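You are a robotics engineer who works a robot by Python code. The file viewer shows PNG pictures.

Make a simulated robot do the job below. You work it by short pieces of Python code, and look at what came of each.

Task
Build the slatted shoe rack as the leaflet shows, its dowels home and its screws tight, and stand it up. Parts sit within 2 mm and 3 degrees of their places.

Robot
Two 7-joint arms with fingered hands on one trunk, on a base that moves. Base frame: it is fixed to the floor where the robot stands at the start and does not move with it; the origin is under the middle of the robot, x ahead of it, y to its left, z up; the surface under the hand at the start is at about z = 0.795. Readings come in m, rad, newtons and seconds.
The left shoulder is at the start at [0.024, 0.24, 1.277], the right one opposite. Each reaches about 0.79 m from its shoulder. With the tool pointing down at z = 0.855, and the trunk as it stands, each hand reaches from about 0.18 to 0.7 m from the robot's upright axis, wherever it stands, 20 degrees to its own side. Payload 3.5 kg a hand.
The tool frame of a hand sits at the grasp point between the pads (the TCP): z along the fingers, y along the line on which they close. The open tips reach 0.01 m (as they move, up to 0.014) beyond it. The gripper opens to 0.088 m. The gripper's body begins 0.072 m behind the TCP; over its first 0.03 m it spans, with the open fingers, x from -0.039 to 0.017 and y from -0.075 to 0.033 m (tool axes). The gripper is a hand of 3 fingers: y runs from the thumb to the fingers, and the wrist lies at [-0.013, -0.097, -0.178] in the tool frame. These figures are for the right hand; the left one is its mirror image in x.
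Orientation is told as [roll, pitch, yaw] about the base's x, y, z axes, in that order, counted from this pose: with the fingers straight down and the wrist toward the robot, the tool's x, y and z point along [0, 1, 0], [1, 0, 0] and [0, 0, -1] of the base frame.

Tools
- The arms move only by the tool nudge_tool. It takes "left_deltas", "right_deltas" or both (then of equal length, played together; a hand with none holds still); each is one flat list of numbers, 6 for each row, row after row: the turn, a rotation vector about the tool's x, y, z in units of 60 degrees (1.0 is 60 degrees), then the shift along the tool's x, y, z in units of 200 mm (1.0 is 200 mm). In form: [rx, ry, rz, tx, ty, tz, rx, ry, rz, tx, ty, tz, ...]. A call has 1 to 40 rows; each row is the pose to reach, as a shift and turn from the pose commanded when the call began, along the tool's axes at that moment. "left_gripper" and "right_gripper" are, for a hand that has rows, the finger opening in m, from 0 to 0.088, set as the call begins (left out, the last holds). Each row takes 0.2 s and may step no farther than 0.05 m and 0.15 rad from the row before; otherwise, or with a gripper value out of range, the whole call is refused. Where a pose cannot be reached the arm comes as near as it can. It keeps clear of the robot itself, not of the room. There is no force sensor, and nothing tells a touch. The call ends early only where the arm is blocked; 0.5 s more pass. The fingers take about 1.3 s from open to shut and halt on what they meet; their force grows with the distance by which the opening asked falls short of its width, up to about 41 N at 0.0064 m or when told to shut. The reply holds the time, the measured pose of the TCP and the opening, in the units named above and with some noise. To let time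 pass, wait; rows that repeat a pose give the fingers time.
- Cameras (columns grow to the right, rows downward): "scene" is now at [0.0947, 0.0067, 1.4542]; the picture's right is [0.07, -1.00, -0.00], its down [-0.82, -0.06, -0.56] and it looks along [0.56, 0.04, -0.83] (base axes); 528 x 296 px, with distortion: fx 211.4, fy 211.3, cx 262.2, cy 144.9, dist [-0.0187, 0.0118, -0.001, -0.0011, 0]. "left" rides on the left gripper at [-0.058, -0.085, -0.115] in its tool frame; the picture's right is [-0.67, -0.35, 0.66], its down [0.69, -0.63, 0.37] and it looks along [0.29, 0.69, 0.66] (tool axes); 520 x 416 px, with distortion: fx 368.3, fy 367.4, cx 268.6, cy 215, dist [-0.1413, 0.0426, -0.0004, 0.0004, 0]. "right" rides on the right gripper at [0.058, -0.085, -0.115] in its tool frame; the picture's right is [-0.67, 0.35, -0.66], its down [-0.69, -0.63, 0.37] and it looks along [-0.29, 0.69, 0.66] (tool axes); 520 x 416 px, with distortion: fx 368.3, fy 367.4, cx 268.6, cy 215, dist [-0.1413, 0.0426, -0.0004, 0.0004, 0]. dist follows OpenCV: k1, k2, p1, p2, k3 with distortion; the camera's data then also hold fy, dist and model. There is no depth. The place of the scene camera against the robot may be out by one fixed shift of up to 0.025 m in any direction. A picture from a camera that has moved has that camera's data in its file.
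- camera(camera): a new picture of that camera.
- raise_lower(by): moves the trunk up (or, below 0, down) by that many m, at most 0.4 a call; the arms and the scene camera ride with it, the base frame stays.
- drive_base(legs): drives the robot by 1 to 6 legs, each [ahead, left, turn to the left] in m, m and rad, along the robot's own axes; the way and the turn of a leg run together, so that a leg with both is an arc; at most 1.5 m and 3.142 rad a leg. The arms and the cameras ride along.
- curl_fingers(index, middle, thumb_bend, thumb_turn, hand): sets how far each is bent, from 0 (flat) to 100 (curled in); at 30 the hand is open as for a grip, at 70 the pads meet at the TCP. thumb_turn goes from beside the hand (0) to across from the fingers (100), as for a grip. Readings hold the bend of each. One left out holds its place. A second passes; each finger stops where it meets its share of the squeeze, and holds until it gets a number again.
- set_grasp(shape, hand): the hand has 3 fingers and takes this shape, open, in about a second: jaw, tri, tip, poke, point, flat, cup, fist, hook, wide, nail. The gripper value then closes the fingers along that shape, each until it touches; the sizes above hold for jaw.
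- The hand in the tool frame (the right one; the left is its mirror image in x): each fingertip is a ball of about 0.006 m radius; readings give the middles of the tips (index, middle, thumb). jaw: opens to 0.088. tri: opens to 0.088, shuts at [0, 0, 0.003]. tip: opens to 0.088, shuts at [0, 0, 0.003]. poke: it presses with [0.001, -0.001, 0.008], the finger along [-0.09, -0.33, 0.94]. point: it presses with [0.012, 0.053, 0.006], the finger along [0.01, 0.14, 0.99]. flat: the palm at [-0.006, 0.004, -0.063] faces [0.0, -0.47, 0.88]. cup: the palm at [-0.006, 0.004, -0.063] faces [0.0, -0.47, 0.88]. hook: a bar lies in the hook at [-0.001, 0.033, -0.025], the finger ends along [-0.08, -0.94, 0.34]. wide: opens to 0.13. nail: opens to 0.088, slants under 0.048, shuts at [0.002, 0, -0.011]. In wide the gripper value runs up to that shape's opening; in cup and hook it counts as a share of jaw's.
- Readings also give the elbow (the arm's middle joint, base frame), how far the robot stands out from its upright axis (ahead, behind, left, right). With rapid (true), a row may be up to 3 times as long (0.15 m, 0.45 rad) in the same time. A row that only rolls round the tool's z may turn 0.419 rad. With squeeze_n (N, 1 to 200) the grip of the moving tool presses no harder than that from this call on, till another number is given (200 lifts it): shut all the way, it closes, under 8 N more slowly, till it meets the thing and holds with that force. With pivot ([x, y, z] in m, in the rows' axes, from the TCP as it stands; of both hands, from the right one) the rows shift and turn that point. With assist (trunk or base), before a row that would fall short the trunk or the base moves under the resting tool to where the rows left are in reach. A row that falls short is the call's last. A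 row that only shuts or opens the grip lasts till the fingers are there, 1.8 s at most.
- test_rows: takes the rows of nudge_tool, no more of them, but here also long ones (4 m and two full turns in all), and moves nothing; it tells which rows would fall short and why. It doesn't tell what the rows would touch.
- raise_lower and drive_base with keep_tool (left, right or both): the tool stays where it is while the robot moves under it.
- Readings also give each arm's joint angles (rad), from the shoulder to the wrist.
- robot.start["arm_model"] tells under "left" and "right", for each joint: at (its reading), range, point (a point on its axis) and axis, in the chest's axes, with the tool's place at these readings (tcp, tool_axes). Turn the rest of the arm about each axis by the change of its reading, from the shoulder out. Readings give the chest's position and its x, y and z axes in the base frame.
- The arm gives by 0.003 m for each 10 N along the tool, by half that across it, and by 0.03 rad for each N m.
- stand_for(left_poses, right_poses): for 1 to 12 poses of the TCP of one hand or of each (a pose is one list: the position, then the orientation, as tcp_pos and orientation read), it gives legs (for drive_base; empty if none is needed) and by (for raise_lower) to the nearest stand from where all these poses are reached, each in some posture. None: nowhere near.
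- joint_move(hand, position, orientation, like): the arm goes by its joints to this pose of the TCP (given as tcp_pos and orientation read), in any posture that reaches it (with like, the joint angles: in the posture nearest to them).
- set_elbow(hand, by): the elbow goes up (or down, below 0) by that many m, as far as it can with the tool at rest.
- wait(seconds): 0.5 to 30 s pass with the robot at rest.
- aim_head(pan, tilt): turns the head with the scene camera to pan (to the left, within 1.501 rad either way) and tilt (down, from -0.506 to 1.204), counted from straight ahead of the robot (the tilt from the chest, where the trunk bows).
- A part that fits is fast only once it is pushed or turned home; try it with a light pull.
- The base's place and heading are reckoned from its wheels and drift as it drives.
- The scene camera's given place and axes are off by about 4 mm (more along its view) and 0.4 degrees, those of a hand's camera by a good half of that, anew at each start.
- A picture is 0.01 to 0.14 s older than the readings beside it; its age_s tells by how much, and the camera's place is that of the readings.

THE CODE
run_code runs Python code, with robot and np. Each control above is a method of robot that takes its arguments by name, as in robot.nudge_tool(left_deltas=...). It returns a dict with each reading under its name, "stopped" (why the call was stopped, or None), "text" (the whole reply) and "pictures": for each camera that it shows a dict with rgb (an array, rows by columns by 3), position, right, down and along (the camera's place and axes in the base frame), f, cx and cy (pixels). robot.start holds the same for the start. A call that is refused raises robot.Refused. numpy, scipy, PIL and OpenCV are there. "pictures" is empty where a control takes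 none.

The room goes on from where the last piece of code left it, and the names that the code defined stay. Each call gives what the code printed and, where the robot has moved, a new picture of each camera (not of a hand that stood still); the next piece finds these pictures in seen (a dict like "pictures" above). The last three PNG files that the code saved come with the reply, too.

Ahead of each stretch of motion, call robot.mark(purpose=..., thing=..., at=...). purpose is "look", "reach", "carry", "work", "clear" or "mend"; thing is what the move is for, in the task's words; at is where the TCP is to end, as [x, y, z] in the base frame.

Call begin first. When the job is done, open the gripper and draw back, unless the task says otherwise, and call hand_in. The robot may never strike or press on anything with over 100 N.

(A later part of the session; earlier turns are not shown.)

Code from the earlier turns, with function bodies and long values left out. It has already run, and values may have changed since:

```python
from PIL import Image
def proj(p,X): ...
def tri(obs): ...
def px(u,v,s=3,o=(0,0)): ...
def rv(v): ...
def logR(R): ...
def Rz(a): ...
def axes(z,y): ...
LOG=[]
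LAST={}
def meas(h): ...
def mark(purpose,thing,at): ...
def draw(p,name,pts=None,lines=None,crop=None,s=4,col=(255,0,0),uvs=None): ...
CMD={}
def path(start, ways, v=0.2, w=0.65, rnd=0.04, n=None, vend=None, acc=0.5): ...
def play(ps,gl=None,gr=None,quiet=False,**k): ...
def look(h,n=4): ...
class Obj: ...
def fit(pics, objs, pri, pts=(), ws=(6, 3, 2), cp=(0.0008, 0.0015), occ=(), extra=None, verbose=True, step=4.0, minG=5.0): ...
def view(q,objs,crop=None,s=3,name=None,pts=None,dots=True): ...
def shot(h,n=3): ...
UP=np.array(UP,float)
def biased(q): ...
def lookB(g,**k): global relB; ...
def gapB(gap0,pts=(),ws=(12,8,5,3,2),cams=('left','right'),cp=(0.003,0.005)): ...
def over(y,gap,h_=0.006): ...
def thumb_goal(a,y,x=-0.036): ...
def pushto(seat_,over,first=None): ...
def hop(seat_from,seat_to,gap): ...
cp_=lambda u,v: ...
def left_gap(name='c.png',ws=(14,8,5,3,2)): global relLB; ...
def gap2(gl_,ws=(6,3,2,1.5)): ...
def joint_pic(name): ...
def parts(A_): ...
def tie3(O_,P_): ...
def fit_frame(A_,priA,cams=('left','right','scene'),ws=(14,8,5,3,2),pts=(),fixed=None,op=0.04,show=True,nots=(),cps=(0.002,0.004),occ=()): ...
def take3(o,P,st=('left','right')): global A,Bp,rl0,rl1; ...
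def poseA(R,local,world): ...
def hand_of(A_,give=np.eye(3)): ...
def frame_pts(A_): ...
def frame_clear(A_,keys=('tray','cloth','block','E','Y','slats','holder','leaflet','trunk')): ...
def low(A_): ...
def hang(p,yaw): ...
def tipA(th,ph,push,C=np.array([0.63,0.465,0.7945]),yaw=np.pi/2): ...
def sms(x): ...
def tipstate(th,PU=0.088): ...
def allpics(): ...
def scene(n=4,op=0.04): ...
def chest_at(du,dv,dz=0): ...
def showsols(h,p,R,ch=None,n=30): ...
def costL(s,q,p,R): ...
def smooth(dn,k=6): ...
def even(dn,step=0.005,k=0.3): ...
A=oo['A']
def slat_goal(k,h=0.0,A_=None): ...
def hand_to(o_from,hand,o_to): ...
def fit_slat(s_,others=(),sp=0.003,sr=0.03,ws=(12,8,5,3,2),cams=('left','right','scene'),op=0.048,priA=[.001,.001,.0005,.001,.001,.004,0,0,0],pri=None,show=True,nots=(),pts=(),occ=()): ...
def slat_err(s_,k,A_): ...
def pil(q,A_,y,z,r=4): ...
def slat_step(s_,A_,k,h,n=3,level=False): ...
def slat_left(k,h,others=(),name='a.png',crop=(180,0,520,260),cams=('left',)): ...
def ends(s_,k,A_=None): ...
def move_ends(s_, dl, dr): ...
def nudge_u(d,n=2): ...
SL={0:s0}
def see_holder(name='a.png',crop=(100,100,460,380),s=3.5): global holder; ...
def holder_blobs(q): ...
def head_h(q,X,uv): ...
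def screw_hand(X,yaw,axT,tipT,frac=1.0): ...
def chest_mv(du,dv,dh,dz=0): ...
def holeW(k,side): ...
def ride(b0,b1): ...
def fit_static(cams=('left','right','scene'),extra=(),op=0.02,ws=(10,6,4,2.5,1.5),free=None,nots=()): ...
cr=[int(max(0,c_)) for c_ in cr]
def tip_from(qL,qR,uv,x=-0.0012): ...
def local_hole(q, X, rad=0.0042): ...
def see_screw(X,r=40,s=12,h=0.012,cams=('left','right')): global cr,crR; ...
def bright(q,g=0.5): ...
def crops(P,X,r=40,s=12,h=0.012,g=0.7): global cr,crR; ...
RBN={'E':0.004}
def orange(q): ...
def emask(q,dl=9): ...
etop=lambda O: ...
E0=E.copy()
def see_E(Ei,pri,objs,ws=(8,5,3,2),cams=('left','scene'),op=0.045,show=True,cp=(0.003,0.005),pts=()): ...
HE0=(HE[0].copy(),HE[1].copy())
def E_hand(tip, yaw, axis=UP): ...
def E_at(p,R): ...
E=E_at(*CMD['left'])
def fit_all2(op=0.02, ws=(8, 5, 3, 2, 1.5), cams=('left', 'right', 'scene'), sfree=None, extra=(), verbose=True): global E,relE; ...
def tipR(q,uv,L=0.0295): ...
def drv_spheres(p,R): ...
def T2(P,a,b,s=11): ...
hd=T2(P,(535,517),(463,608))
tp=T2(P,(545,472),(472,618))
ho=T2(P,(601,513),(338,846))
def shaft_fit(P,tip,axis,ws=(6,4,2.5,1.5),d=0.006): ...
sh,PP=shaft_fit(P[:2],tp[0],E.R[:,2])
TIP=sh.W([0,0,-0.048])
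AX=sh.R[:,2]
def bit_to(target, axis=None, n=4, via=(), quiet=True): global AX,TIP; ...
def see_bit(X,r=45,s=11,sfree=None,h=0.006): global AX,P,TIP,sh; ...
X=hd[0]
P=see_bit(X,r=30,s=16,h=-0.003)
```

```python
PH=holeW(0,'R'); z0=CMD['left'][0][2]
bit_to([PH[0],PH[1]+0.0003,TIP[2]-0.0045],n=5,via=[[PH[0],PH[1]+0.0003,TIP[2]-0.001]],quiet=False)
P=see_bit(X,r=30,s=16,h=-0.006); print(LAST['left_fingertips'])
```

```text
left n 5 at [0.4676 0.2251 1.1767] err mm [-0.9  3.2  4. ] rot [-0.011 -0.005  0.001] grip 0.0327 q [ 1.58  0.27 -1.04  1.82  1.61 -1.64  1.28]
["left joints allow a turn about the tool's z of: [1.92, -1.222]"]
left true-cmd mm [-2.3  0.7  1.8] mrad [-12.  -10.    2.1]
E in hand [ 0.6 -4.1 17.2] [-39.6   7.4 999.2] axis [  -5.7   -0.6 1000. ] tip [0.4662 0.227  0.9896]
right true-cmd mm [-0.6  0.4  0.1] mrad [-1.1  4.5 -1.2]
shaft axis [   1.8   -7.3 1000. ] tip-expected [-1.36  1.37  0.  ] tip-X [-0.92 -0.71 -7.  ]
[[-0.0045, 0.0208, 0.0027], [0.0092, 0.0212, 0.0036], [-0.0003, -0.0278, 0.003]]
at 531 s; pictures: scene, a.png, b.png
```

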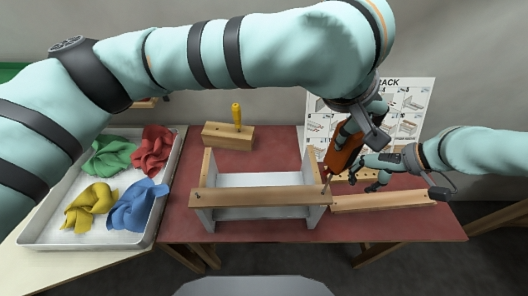

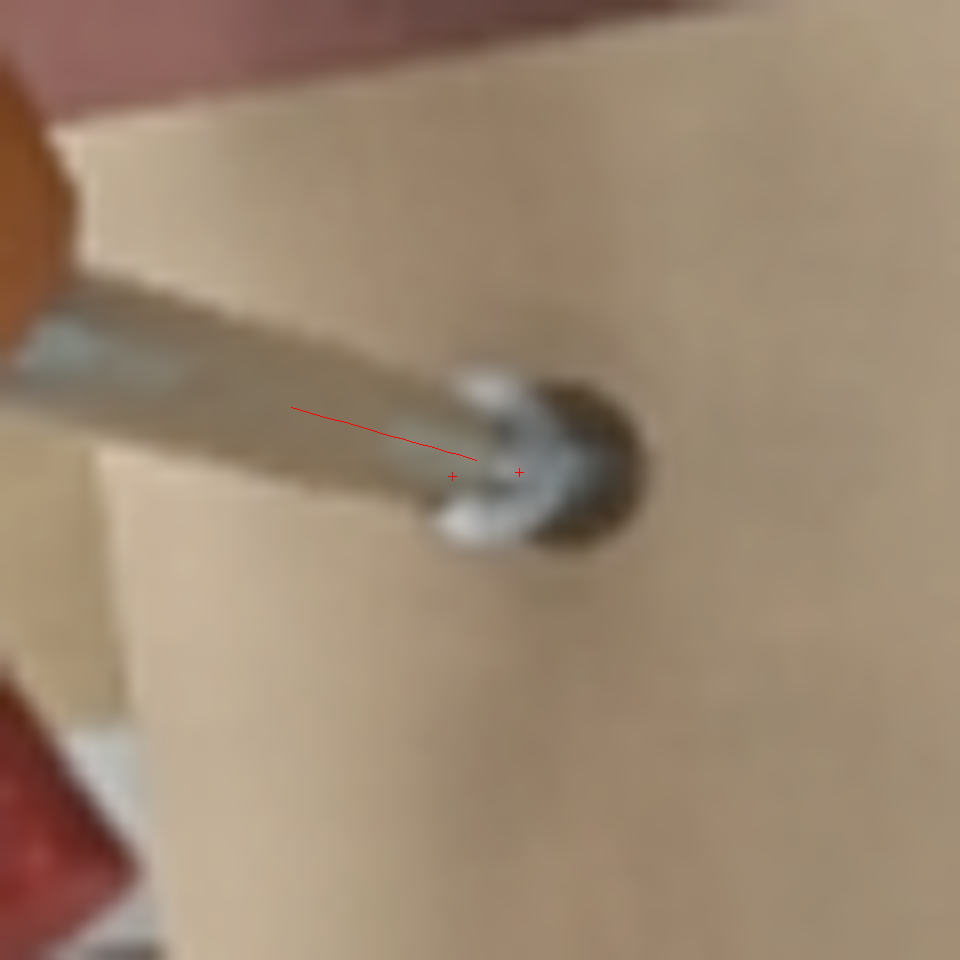

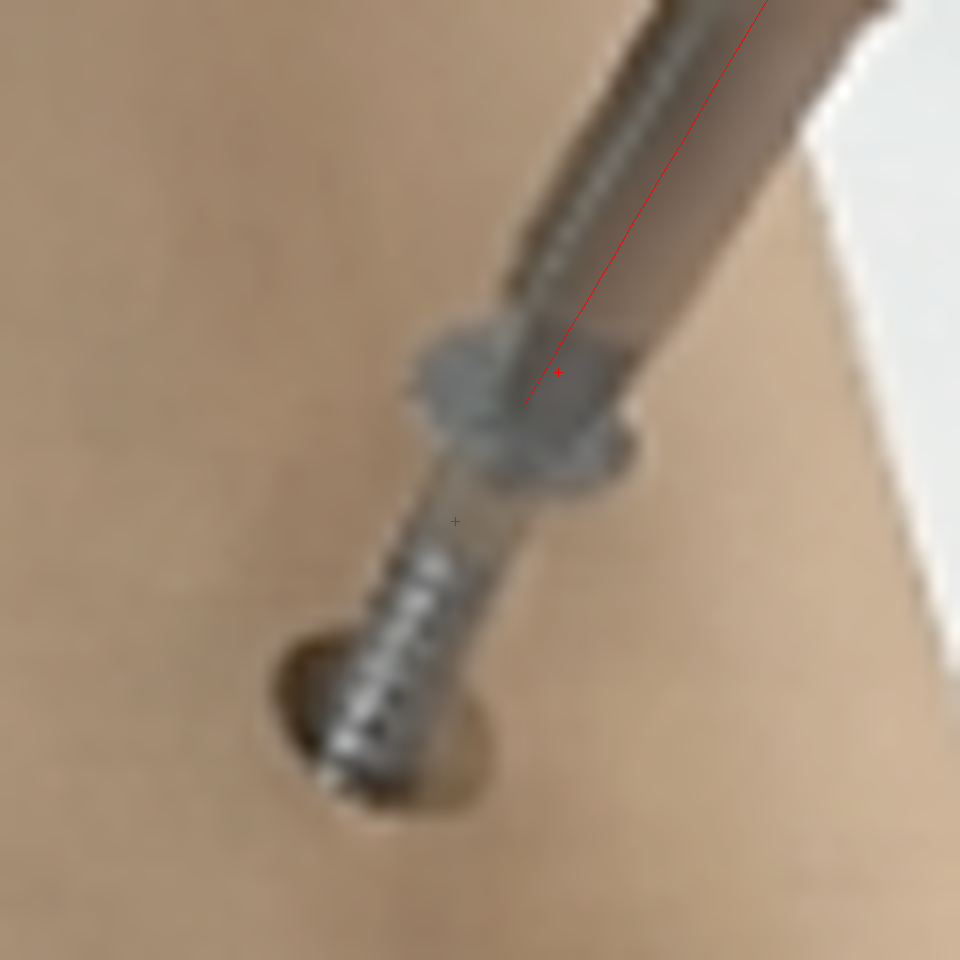

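```python
qa=look('right',1); 
bit_to([PH[0]+0.0005,PH[1],TIP[2]-0.004],n=4,quiet=False)
qb=look('right',1); qc=look('right',1)
P=see_bit(X,r=30,s=16,h=-0.006); print(LAST['left_fingertips'])
def strip(qs,crop,name,s=9,g=0.7):
    ims=[np.array(draw(bright(q,g),None,crop=crop,s=s)) for q in qs]; Image.fromarray(np.concatenate(ims,1)).save(name)
strip([qa,qb,qc,P[1]],(crR[0]+12,crR[1]+10,crR[0]+48,crR[1]+58),'c.png',s=10)
```

```text
left n 4 at [0.4709 0.2227 1.1759] err mm [2.8 1.8 5.4] rot [-0.012 -0.004  0.008] grip 0.0334 q [ 1.57  0.26 -1.05  1.8   1.6  -1.63  1.27]
["left joints allow a turn about the tool's z of: [1.92, -1.222]"]
left true-cmd mm [0.6 0.1 1.9] mrad [-11.9  -9.6   6.9]
E in hand [ 0.4 -4.3 16.9] [-42.5   6.1 999.1] axis [  -2.    -0.3 1000. ] tip [0.4677 0.2254 0.9879]
right true-cmd mm [-0.1  0.   0.1] mrad [-1.1  4.5 -0.8]
shaft axis [  7.8  -7.6 999.9] tip-expected [-0.58  0.07  0.  ] tip-X [  0.37  -2.31 -11.  ]
[[-0.0045, 0.0208, 0.0027], [0.0092, 0.0212, 0.0036], [-0.0013, -0.0282, 0.0033]]
at 535 s; pictures: scene, a.png, b.png, c.png
```

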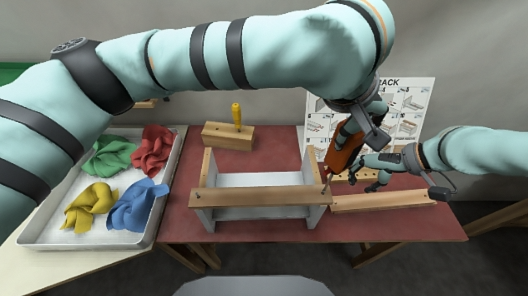

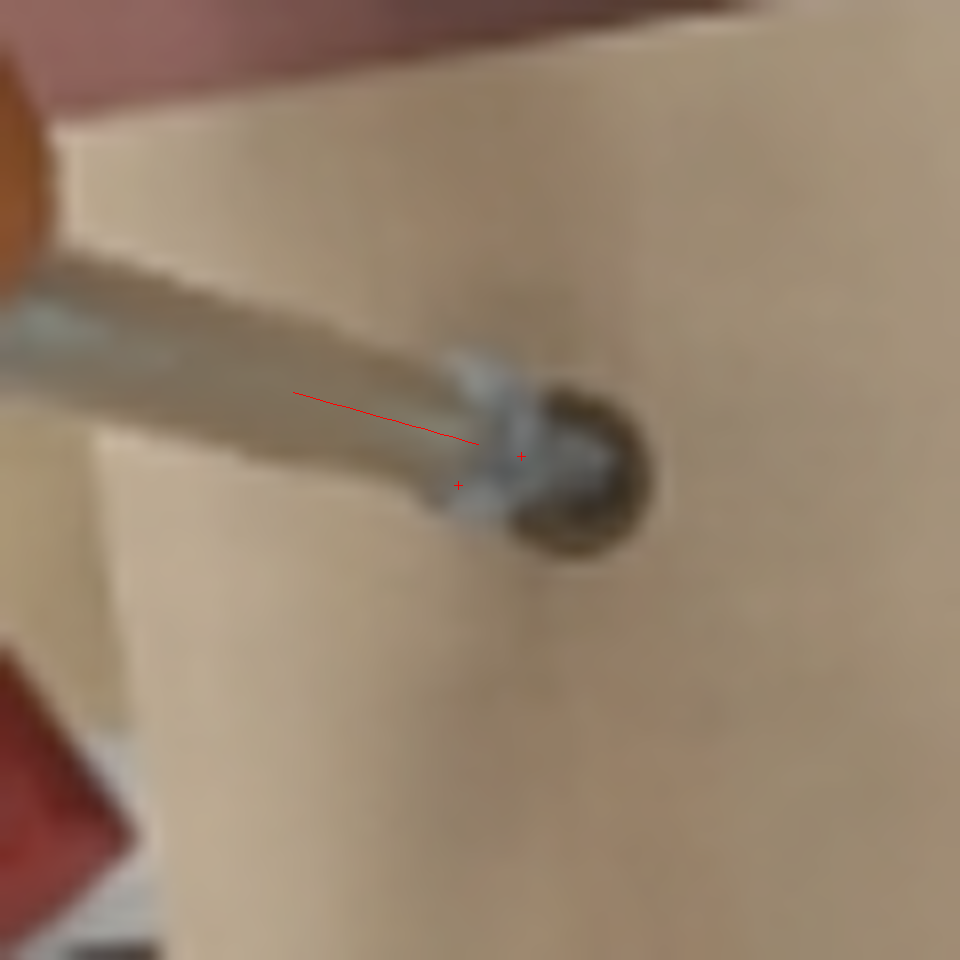

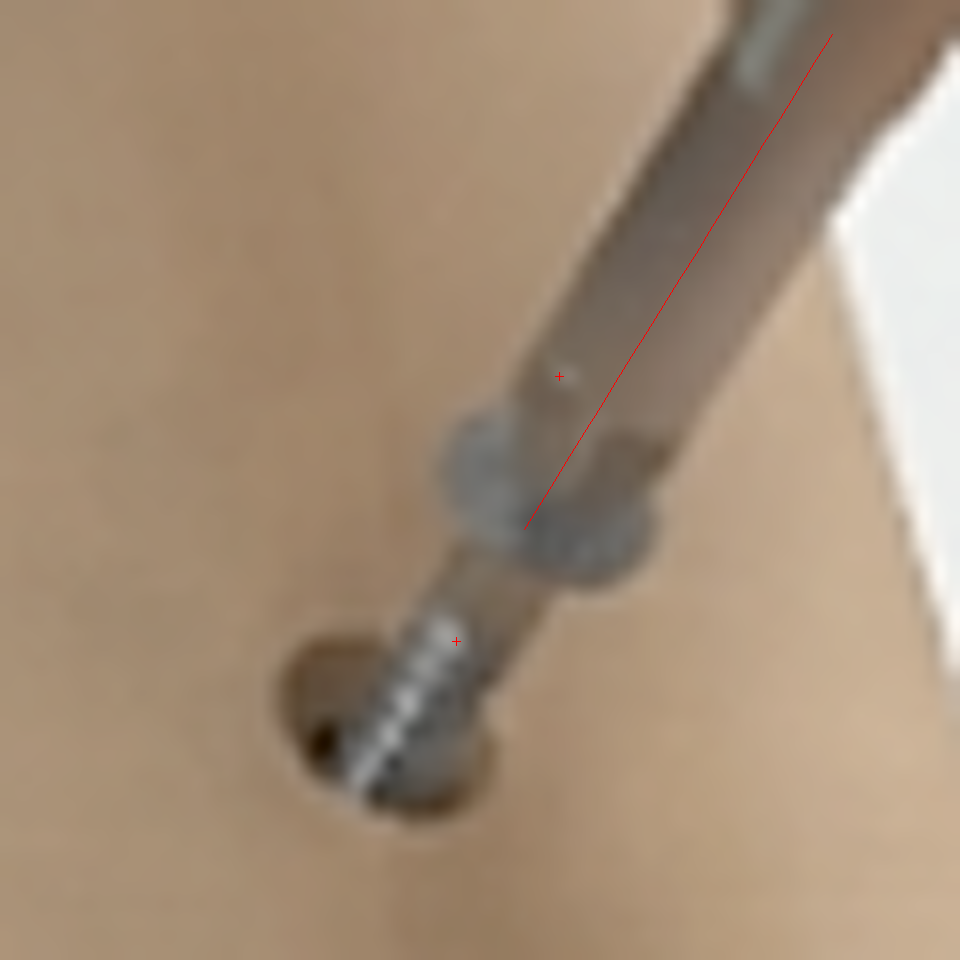

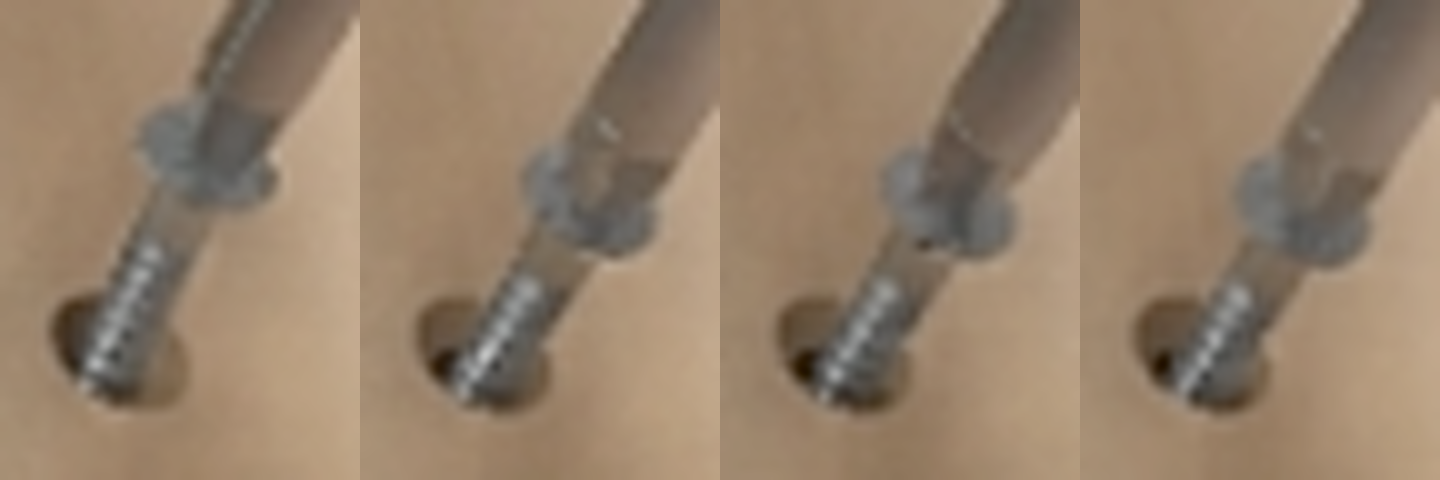

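```python
def feed(dz,n,lat=(0,0),hold=0):
    global TIP
    p0,R0=CMD['left']; ps=[(p0+np.r_[np.array(lat)*(i+1)/n,-dz*(i+1)/n],R0) for i in range(n)]; ps+=[ps[-1]]*hold
    r=play({'left':ps}); TIP=TIP+np.r_[lat,-dz]; return r
t0=LAST['clock']
feed(0.007,12,lat=(-0.0002,0))
qb=look('right',1); qc=look('right',1)
P=see_bit(X,r=30,s=16,h=-0.01); print(LAST['left_fingertips'],LAST['clock']-t0)
strip([qb,qc,P[1]],(crR[0]+12,crR[1]+10,crR[0]+48,crR[1]+58),'c.png',s=10)
```

```text
left n 12 at [0.4699 0.222  1.1701] err mm [1.5 1.1 4.7] rot [-0.013 -0.005  0.011] grip 0.0326 q [ 1.56  0.26 -1.06  1.8   1.58 -1.63  1.27]
["left joints allow a turn about the tool's z of: [1.92, -1.222]"]
left true-cmd mm [0.2 0.1 1.1] mrad [-13.2 -10.1  11.2]
E in hand [ 0.4 -4.7 16. ] [-39.6   7.9 999.2] axis [  -5.9    1.  1000. ] tip [0.4681 0.2255 0.9829]
right true-cmd mm [-0.1  0.1  0.1] mrad [-1.2  4.3 -0.7]
shaft axis [   6.6   -4.5 1000. ] tip-expected [0.22 0.   0.  ] tip-X [  0.39  -2.3  -18.  ]
[[-0.0051, 0.021, 0.0032], [0.0103, 0.0202, 0.0032], [-0.0013, -0.0282, 0.0033]] 6.900000000000091
at 541 s; pictures: scene, left, a.png, b.png, c.png
```

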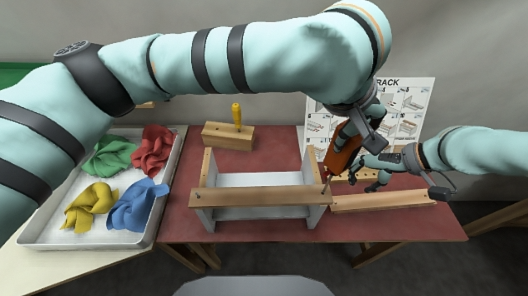

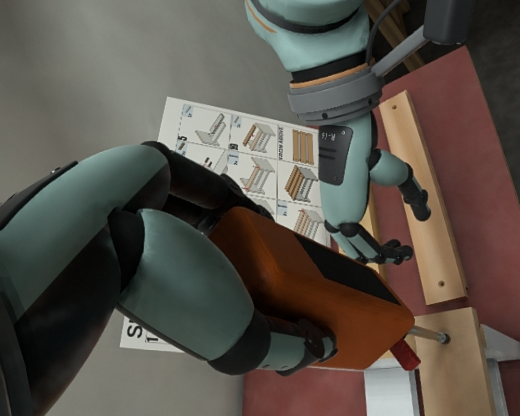

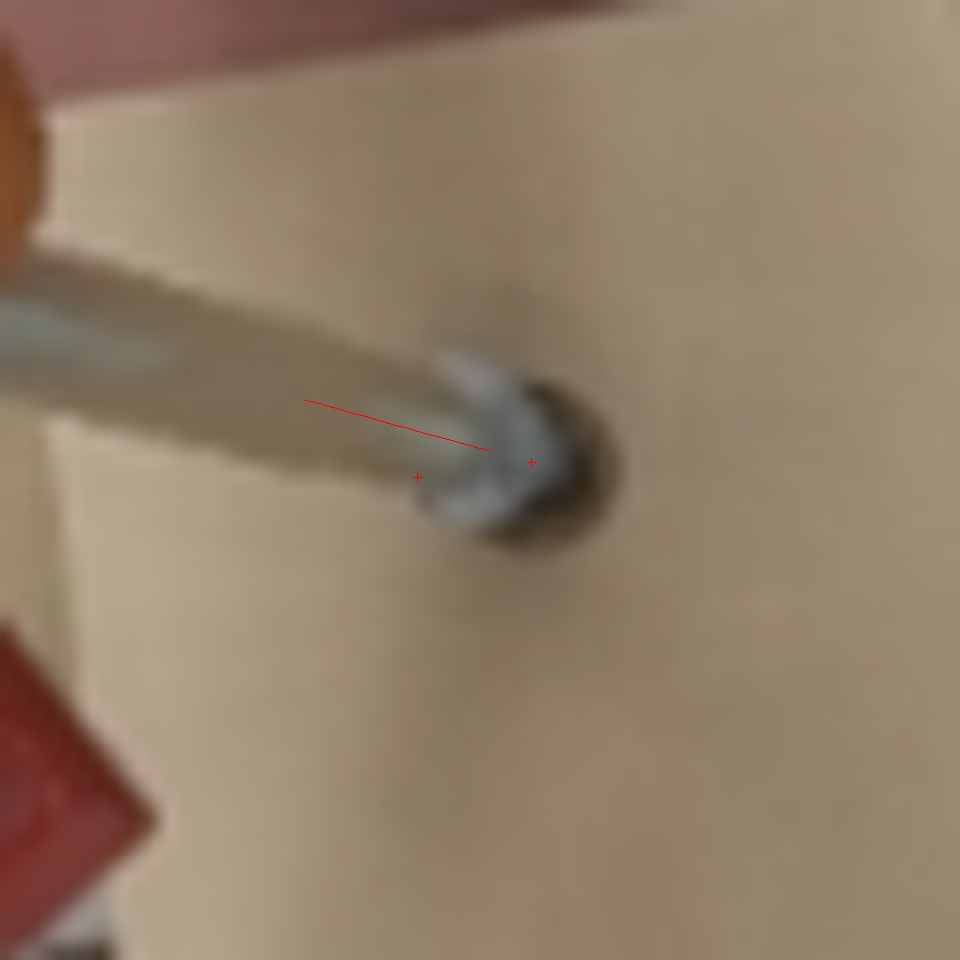

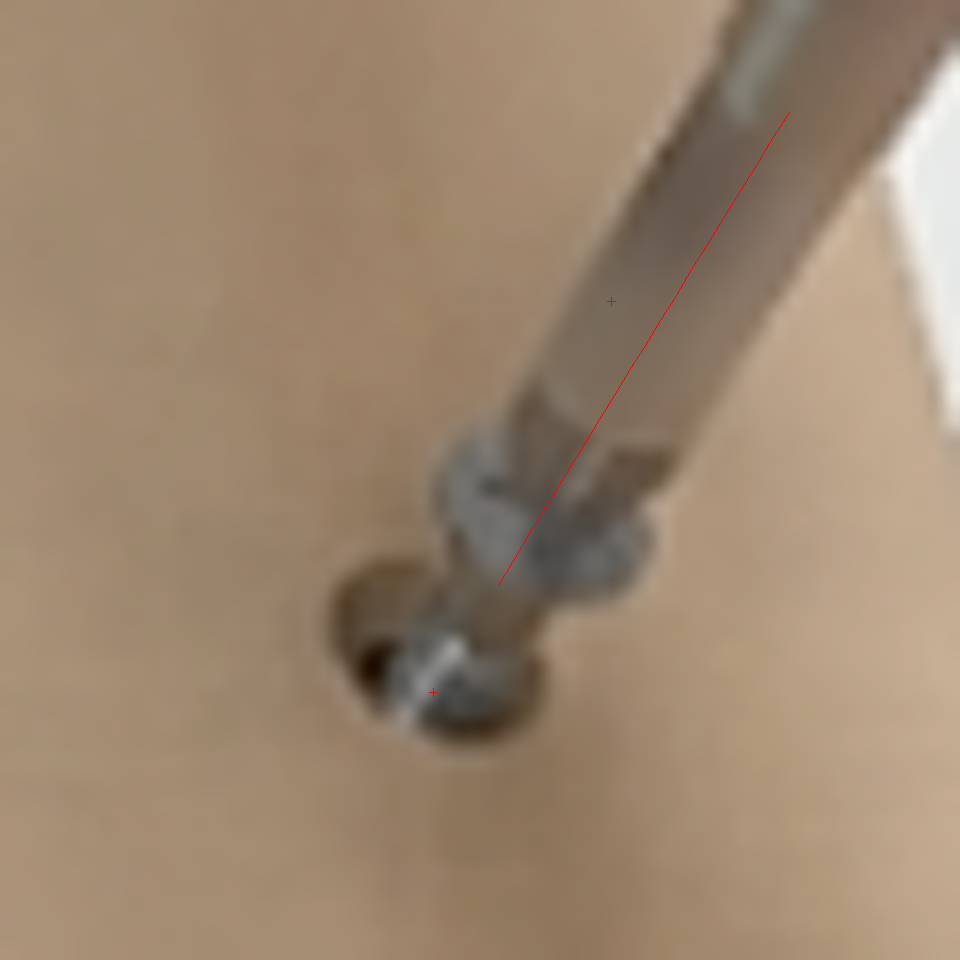

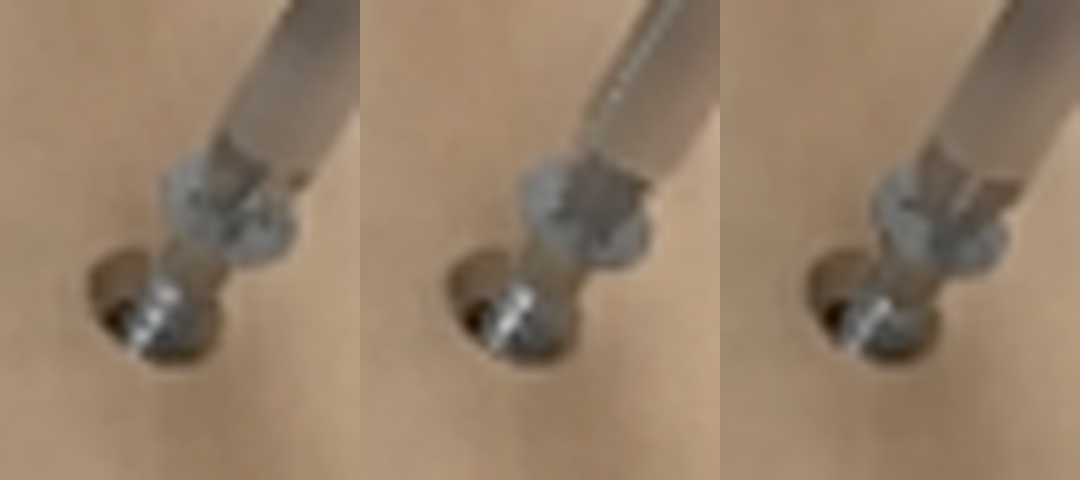

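```python
t0=LAST['clock']
feed(0.009,15)
qb=look('right',1); qc=look('right',1)
P=see_bit(X,r=30,s=16,h=-0.012); print(LAST['left_fingertips'],LAST['clock']-t0)
strip([qb,qc,P[1]],(crR[0]+12,crR[1]+10,crR[0]+48,crR[1]+58),'c.png',s=10)
```

```text
left n 15 at [0.4711 0.2232 1.1625] err mm [2.5 2.1 5. ] rot [-0.014 -0.002  0.013] grip 0.032 q [ 1.55  0.26 -1.07  1.8   1.56 -1.62  1.28]
["left joints allow a turn about the tool's z of: [1.92, -1.222]"]
left true-cmd mm [-0.1  0.5  2.3] mrad [-16.3  -8.4  11.7]
E in hand [-2.5 -3.7 17.8] [-31.5  -4.6 999.5] axis [ -4.9 -10.7 999.9] tip [0.466  0.2256 0.9742]
right true-cmd mm [-0.3  0.2  0.1] mrad [-1.7  3.8 -1. ]
shaft axis [-67.9 -99.4 992.7] tip-expected [2.43 3.94 0.  ] tip-X [  2.82   1.64 -27.  ]
[[-0.0032, 0.0221, 0.0034], [0.0102, 0.0184, 0.0025], [-0.011, -0.0272, 0.002]] 5.0
at 547 s; pictures: scene, left, a.png, b.png, c.png
```

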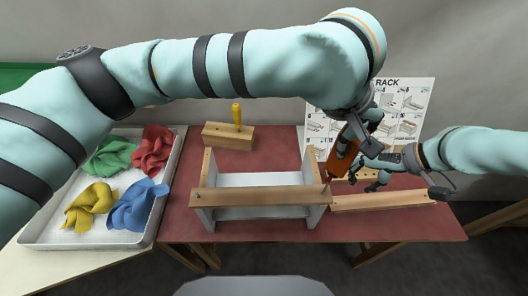

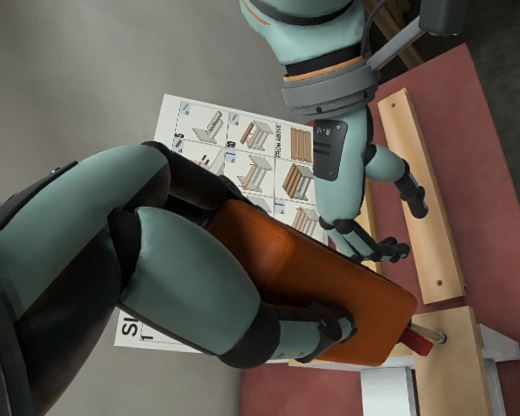

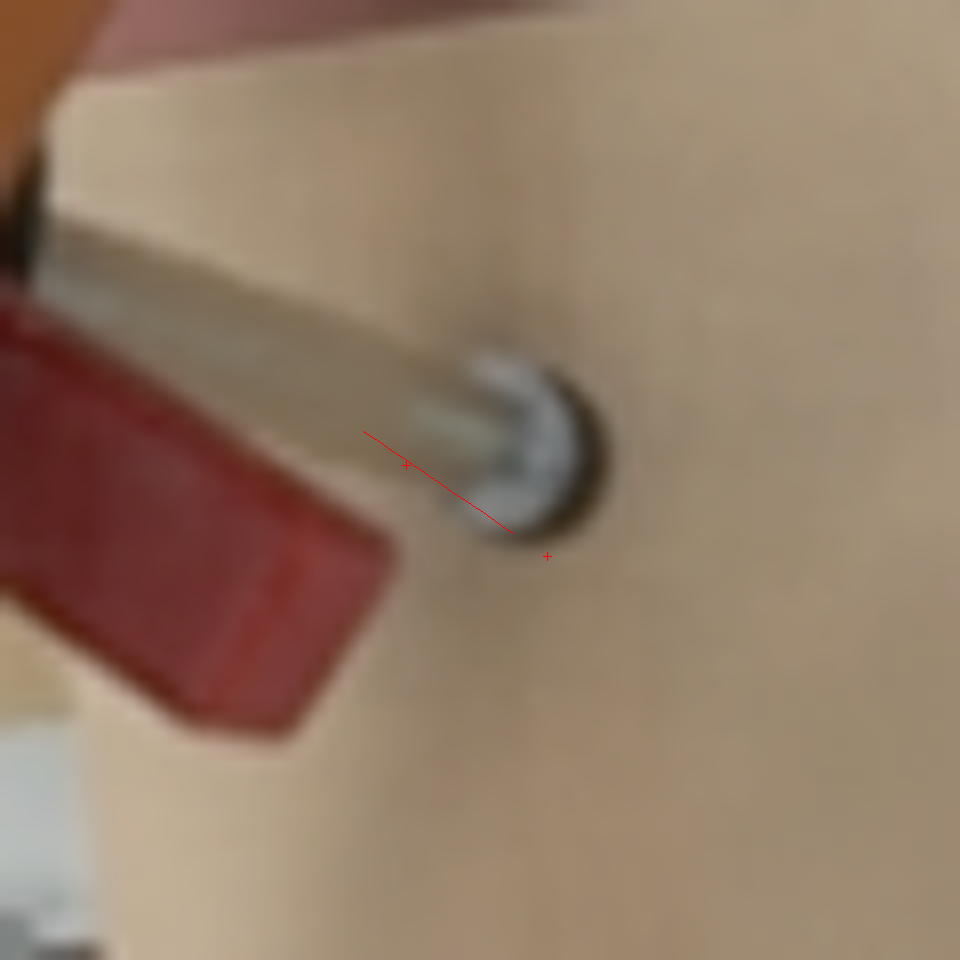

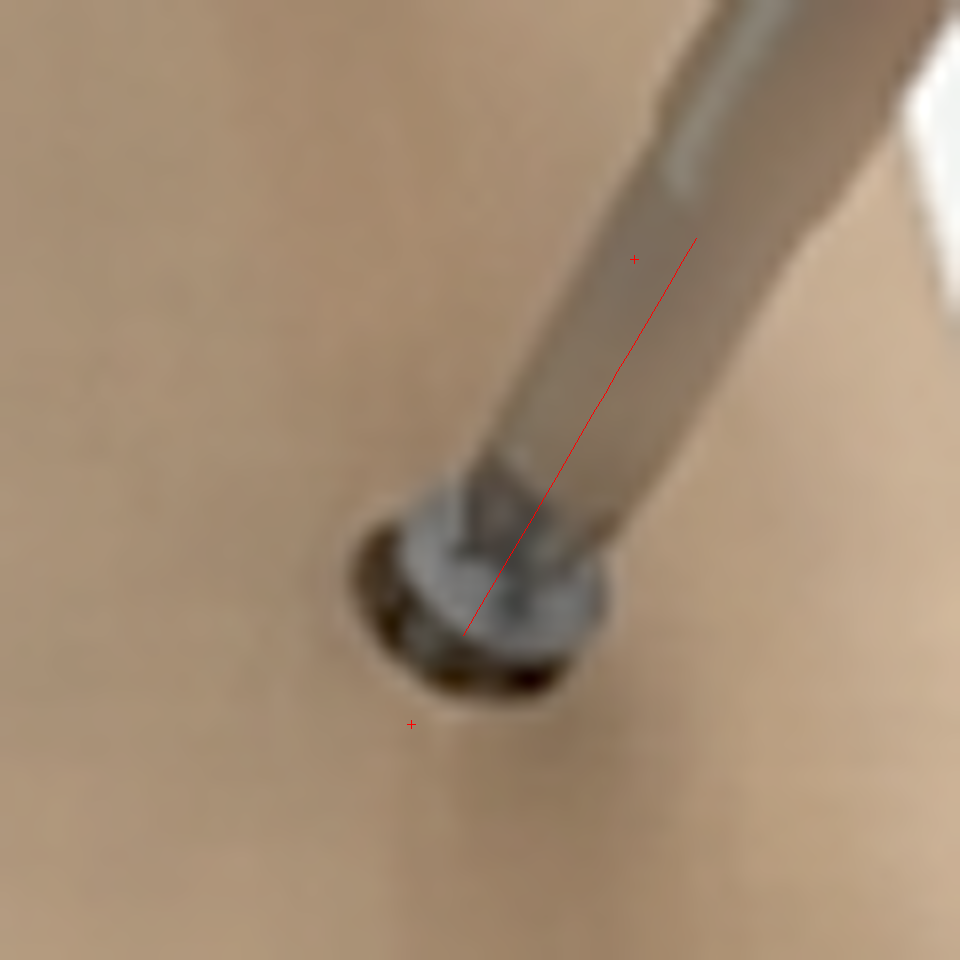

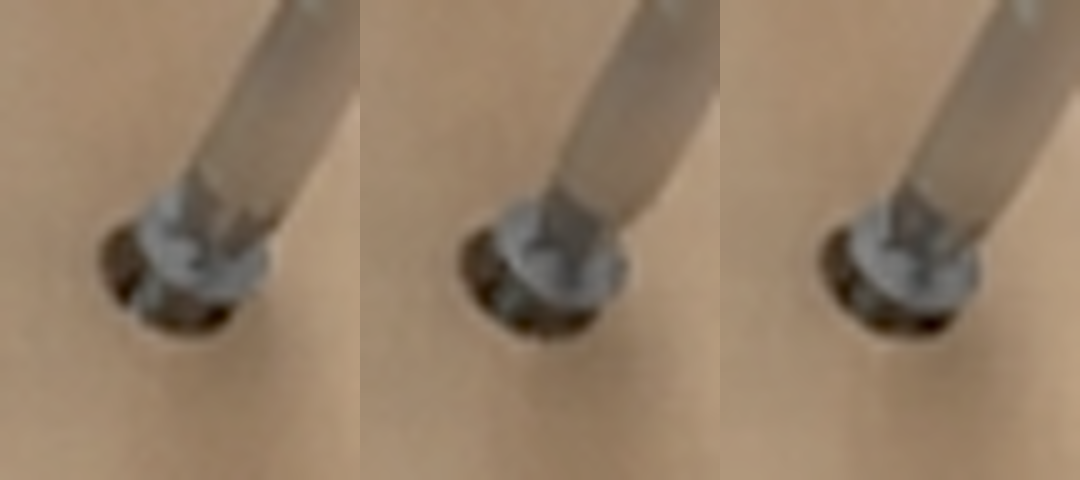

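```python
def single(c='right'):
    r=robot.camera(camera=c); return r
qs_=[]; 
for i in range(3):
    r=robot.camera(camera='right'); print({k:v for k,v in r.items() if k in('clock','left_fingertips','left_bend','left_grip_width')}, r['text'][:100].replace('\n',' | ')); qs_.append(r['pictures']['right'])
strip(qs_,(crR[0]+12,crR[1]+10,crR[0]+48,crR[1]+58),'c.png',s=12)
Ei=E_at(*CMD['left']); Ei.R=Rz(0.4)@Ei.R
oE,PE=see_E(Ei,[.004,.004,.002,.02,.02,.2,0,0,0],list(parts(A).values())+[SL[0]],ws=(14,8,5,3,2))
print('twist',logR(oE['E'].R@(CMD['left'][1]@HE0[1].T@E0.R).T))
draw(PE[1],'b.png',crop=(290,90,410,210),s=8)
```

```text
{} taken
{} taken
{} taken
E p [0.4635 0.2245 1.1457] z-axis [-0.0165 -0.0071  0.9998] x-axis [ 0.7818 -0.6235  0.0085] dim [ 41.1  41.1 107.6] [-1.7  0.7  3.8] {'left': array([ 0. ,  0.6, -3.7]), 'scene': array([-4. , -5.2, -1. ])}
in hand [-3.6 -5.1 13. ] axis [-23.2   4.4 999.7]
twist [-0.0413  0.0092  0.3709]
at 547 s; pictures: c.png, a.png, b.png
```

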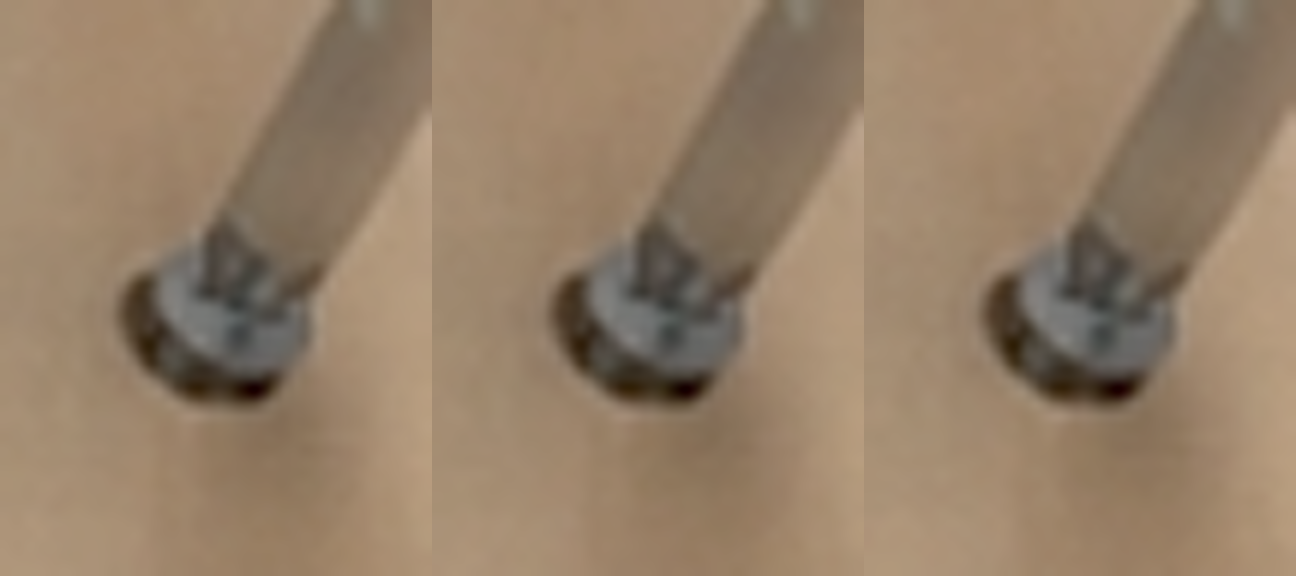

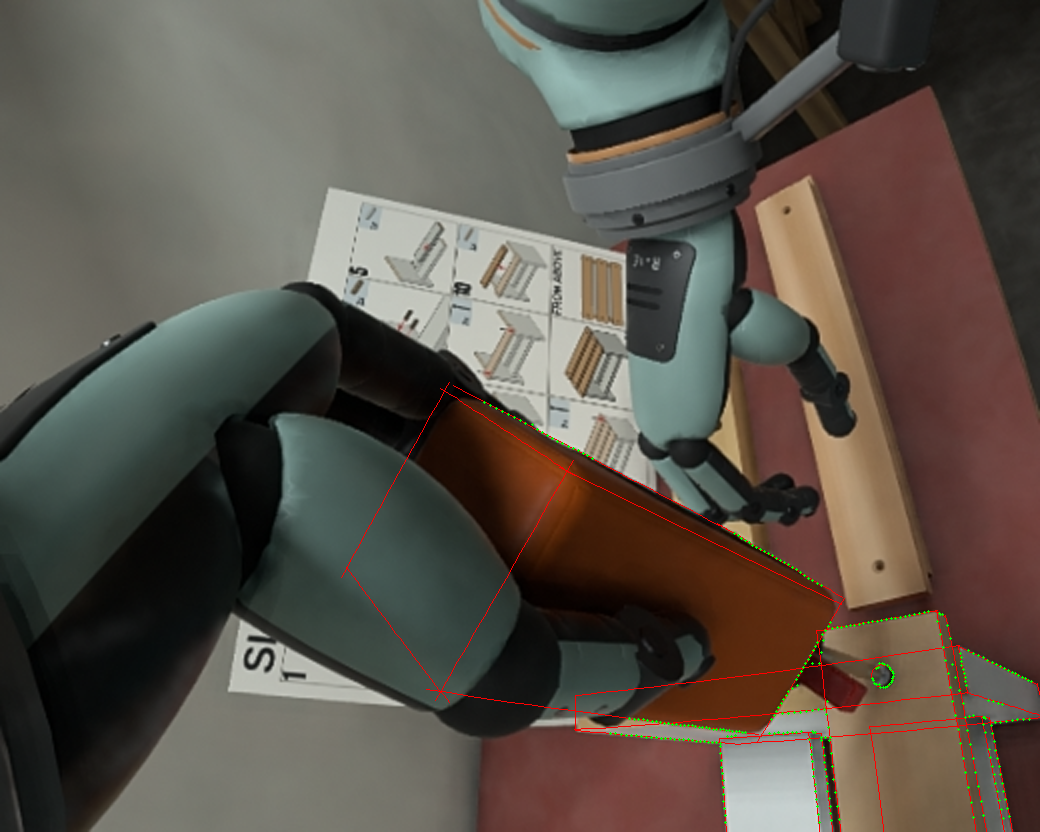

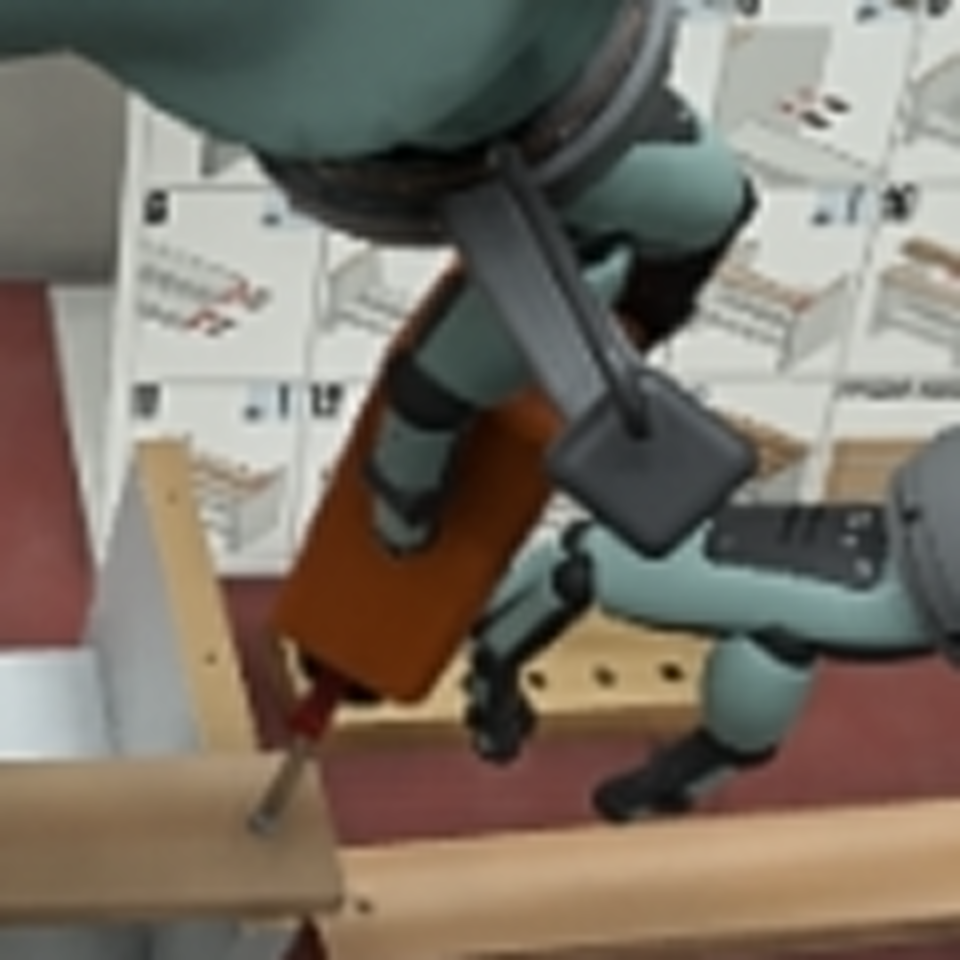

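```python
import inspect
qL=shot('left',3); qR=shot('right',3); qS=scene(3,0.02)
draw(bright(qL,0.8),'a.png',s=2); draw(bright(qR,0.8),'b.png',s=2); draw(qS,'c.png',s=2)
print(LAST['left_fingertips'],LAST['left_bend'],LAST['left_grip_width'],meas('left'))
print(LAST["left joints allow a turn about the tool's z of"])
print(E, E.R, TIP, AX)
```

```text
[[-0.0032, 0.0221, 0.0034], [0.0102, 0.0184, 0.0025], [-0.011, -0.0272, 0.002]] [56.0, 60.0, 55.0, 94.0] 0.032 (array([0.4711, 0.2232, 1.1625]), array([[ 0.8585,  0.512 ,  0.0282],
       [ 0.5114, -0.859 ,  0.0249],
       [ 0.037 , -0.007 , -0.9993]]))
[1.92, -1.222]
E p [0.4651 0.2238 1.1419] z-axis [-0.0049 -0.0107  0.9999] x-axis [ 0.7405 -0.672  -0.0036] dim [ 41.1  41.1 107.6] [[ 0.7405  0.672  -0.0049]
 [-0.672   0.7405 -0.0107]
 [-0.0036  0.0112  0.9999]] [0.4698 0.2294 0.9678] [-0.0679 -0.0994  0.9927]
at 547 s; pictures: a.png, b.png, c.png
```

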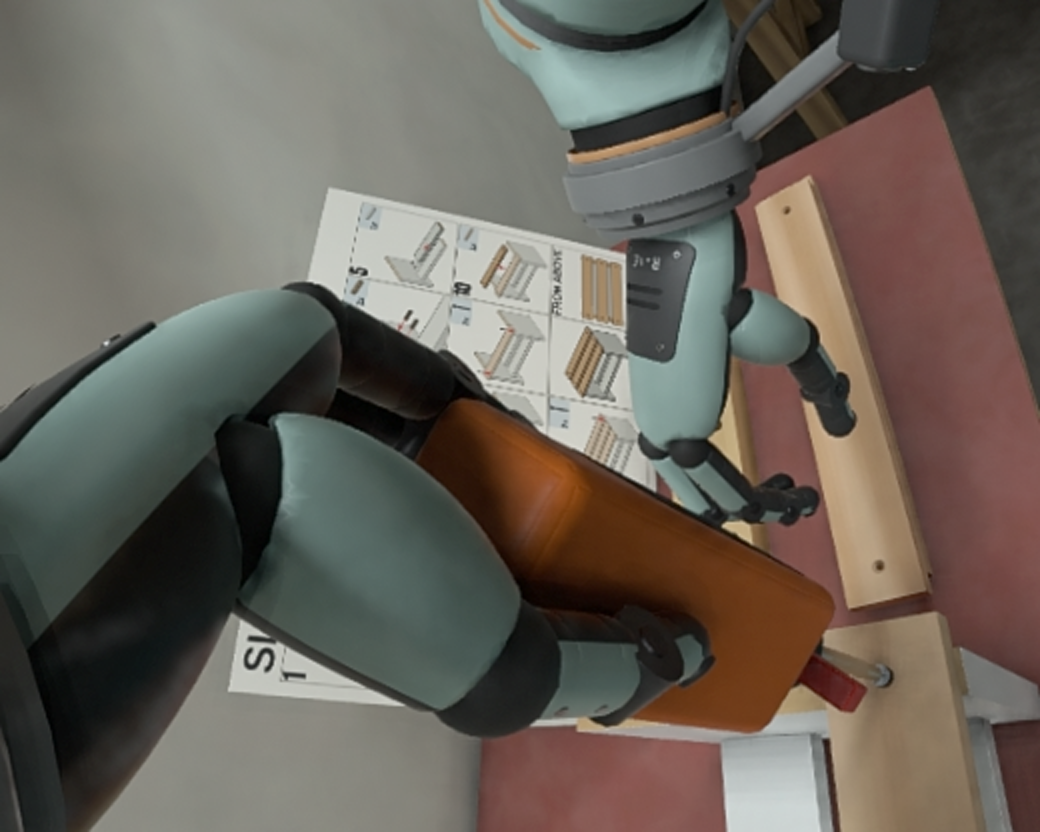

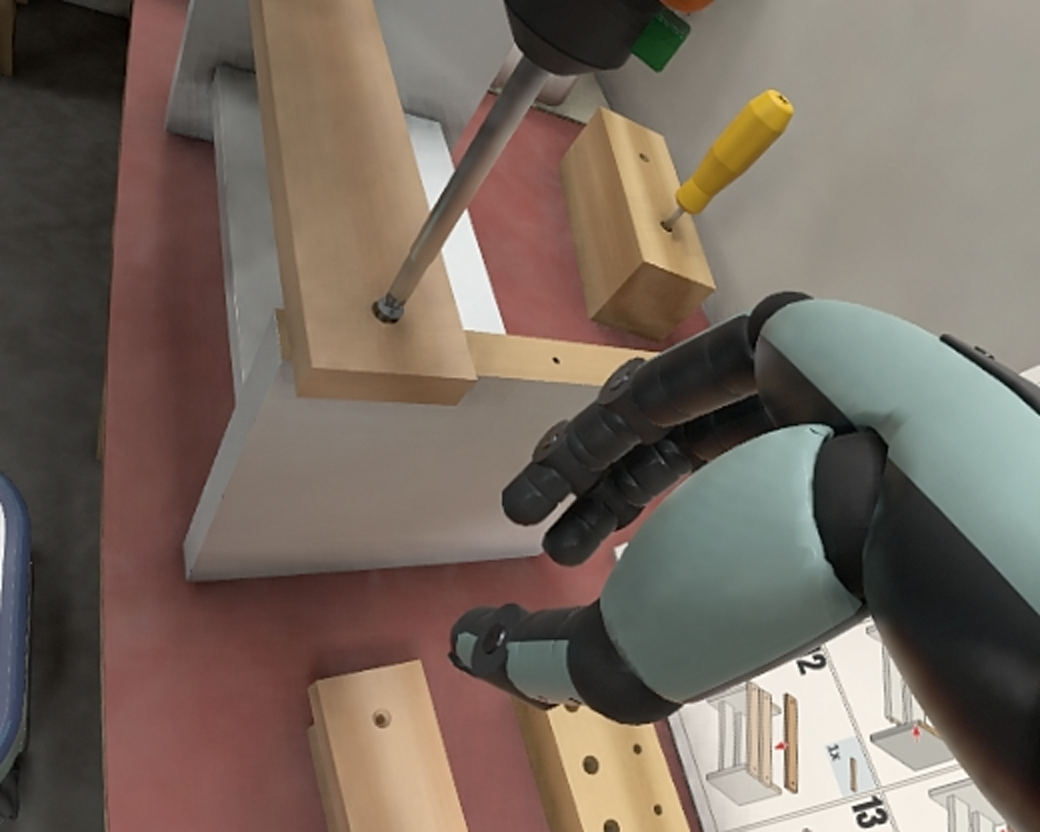

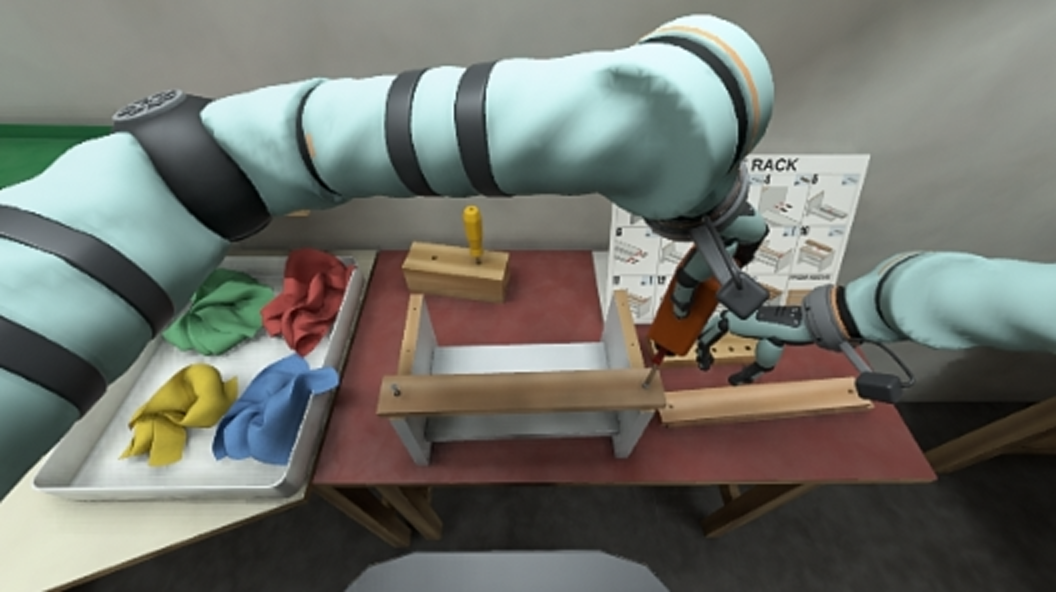

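```python
print(type(LOG),len(LOG)); print(LOG[-1] if not isinstance(LOG[-1],dict) else LOG[-1].keys())
X=holeW(0,'R'); print(X)
qR=shot('right',8)
u=proj(qR,X[None])[0] if True else None
print(u)
draw(bright(qR,0.7),'a.png',crop=(int(u[0])-25,int(u[1])-30,int(u[0])+30,int(u[1])+20),s=16)
qL=shot('left',8)
u=proj(qL,X[None])[0]
draw(bright(qL,0.7),'b.png',crop=(int(u[0])-35,int(u[1])-25,int(u[0])+20,int(u[1])+25),s=16)
```

```text
<class 'list'> 257
dict_keys(['stopped', 'text', 'clock', 'left_tcp_pos', 'left_orientation', 'left_grip_width', 'left_shape', 'left_bend', 'left_fingertips', 'left_joint angles', 'left_elbow', 'right_tcp_pos', 'right_orientation', 'right_grip_width', 'right_shape', 'right_bend', 'right_fingertips', 'right_joint angles', 'right_elbow', "left joints allow a turn about the tool's z of", 'trunk travel left (down, up)', 'robot x, y, heading', 'stands out', 'chest position', 'chest axes', 'head pan, tilt', 'pictures'])
[0.4674 0.2254 0.9788]
[191.5615 155.0783]
at 547 s; pictures: a.png, b.png
```

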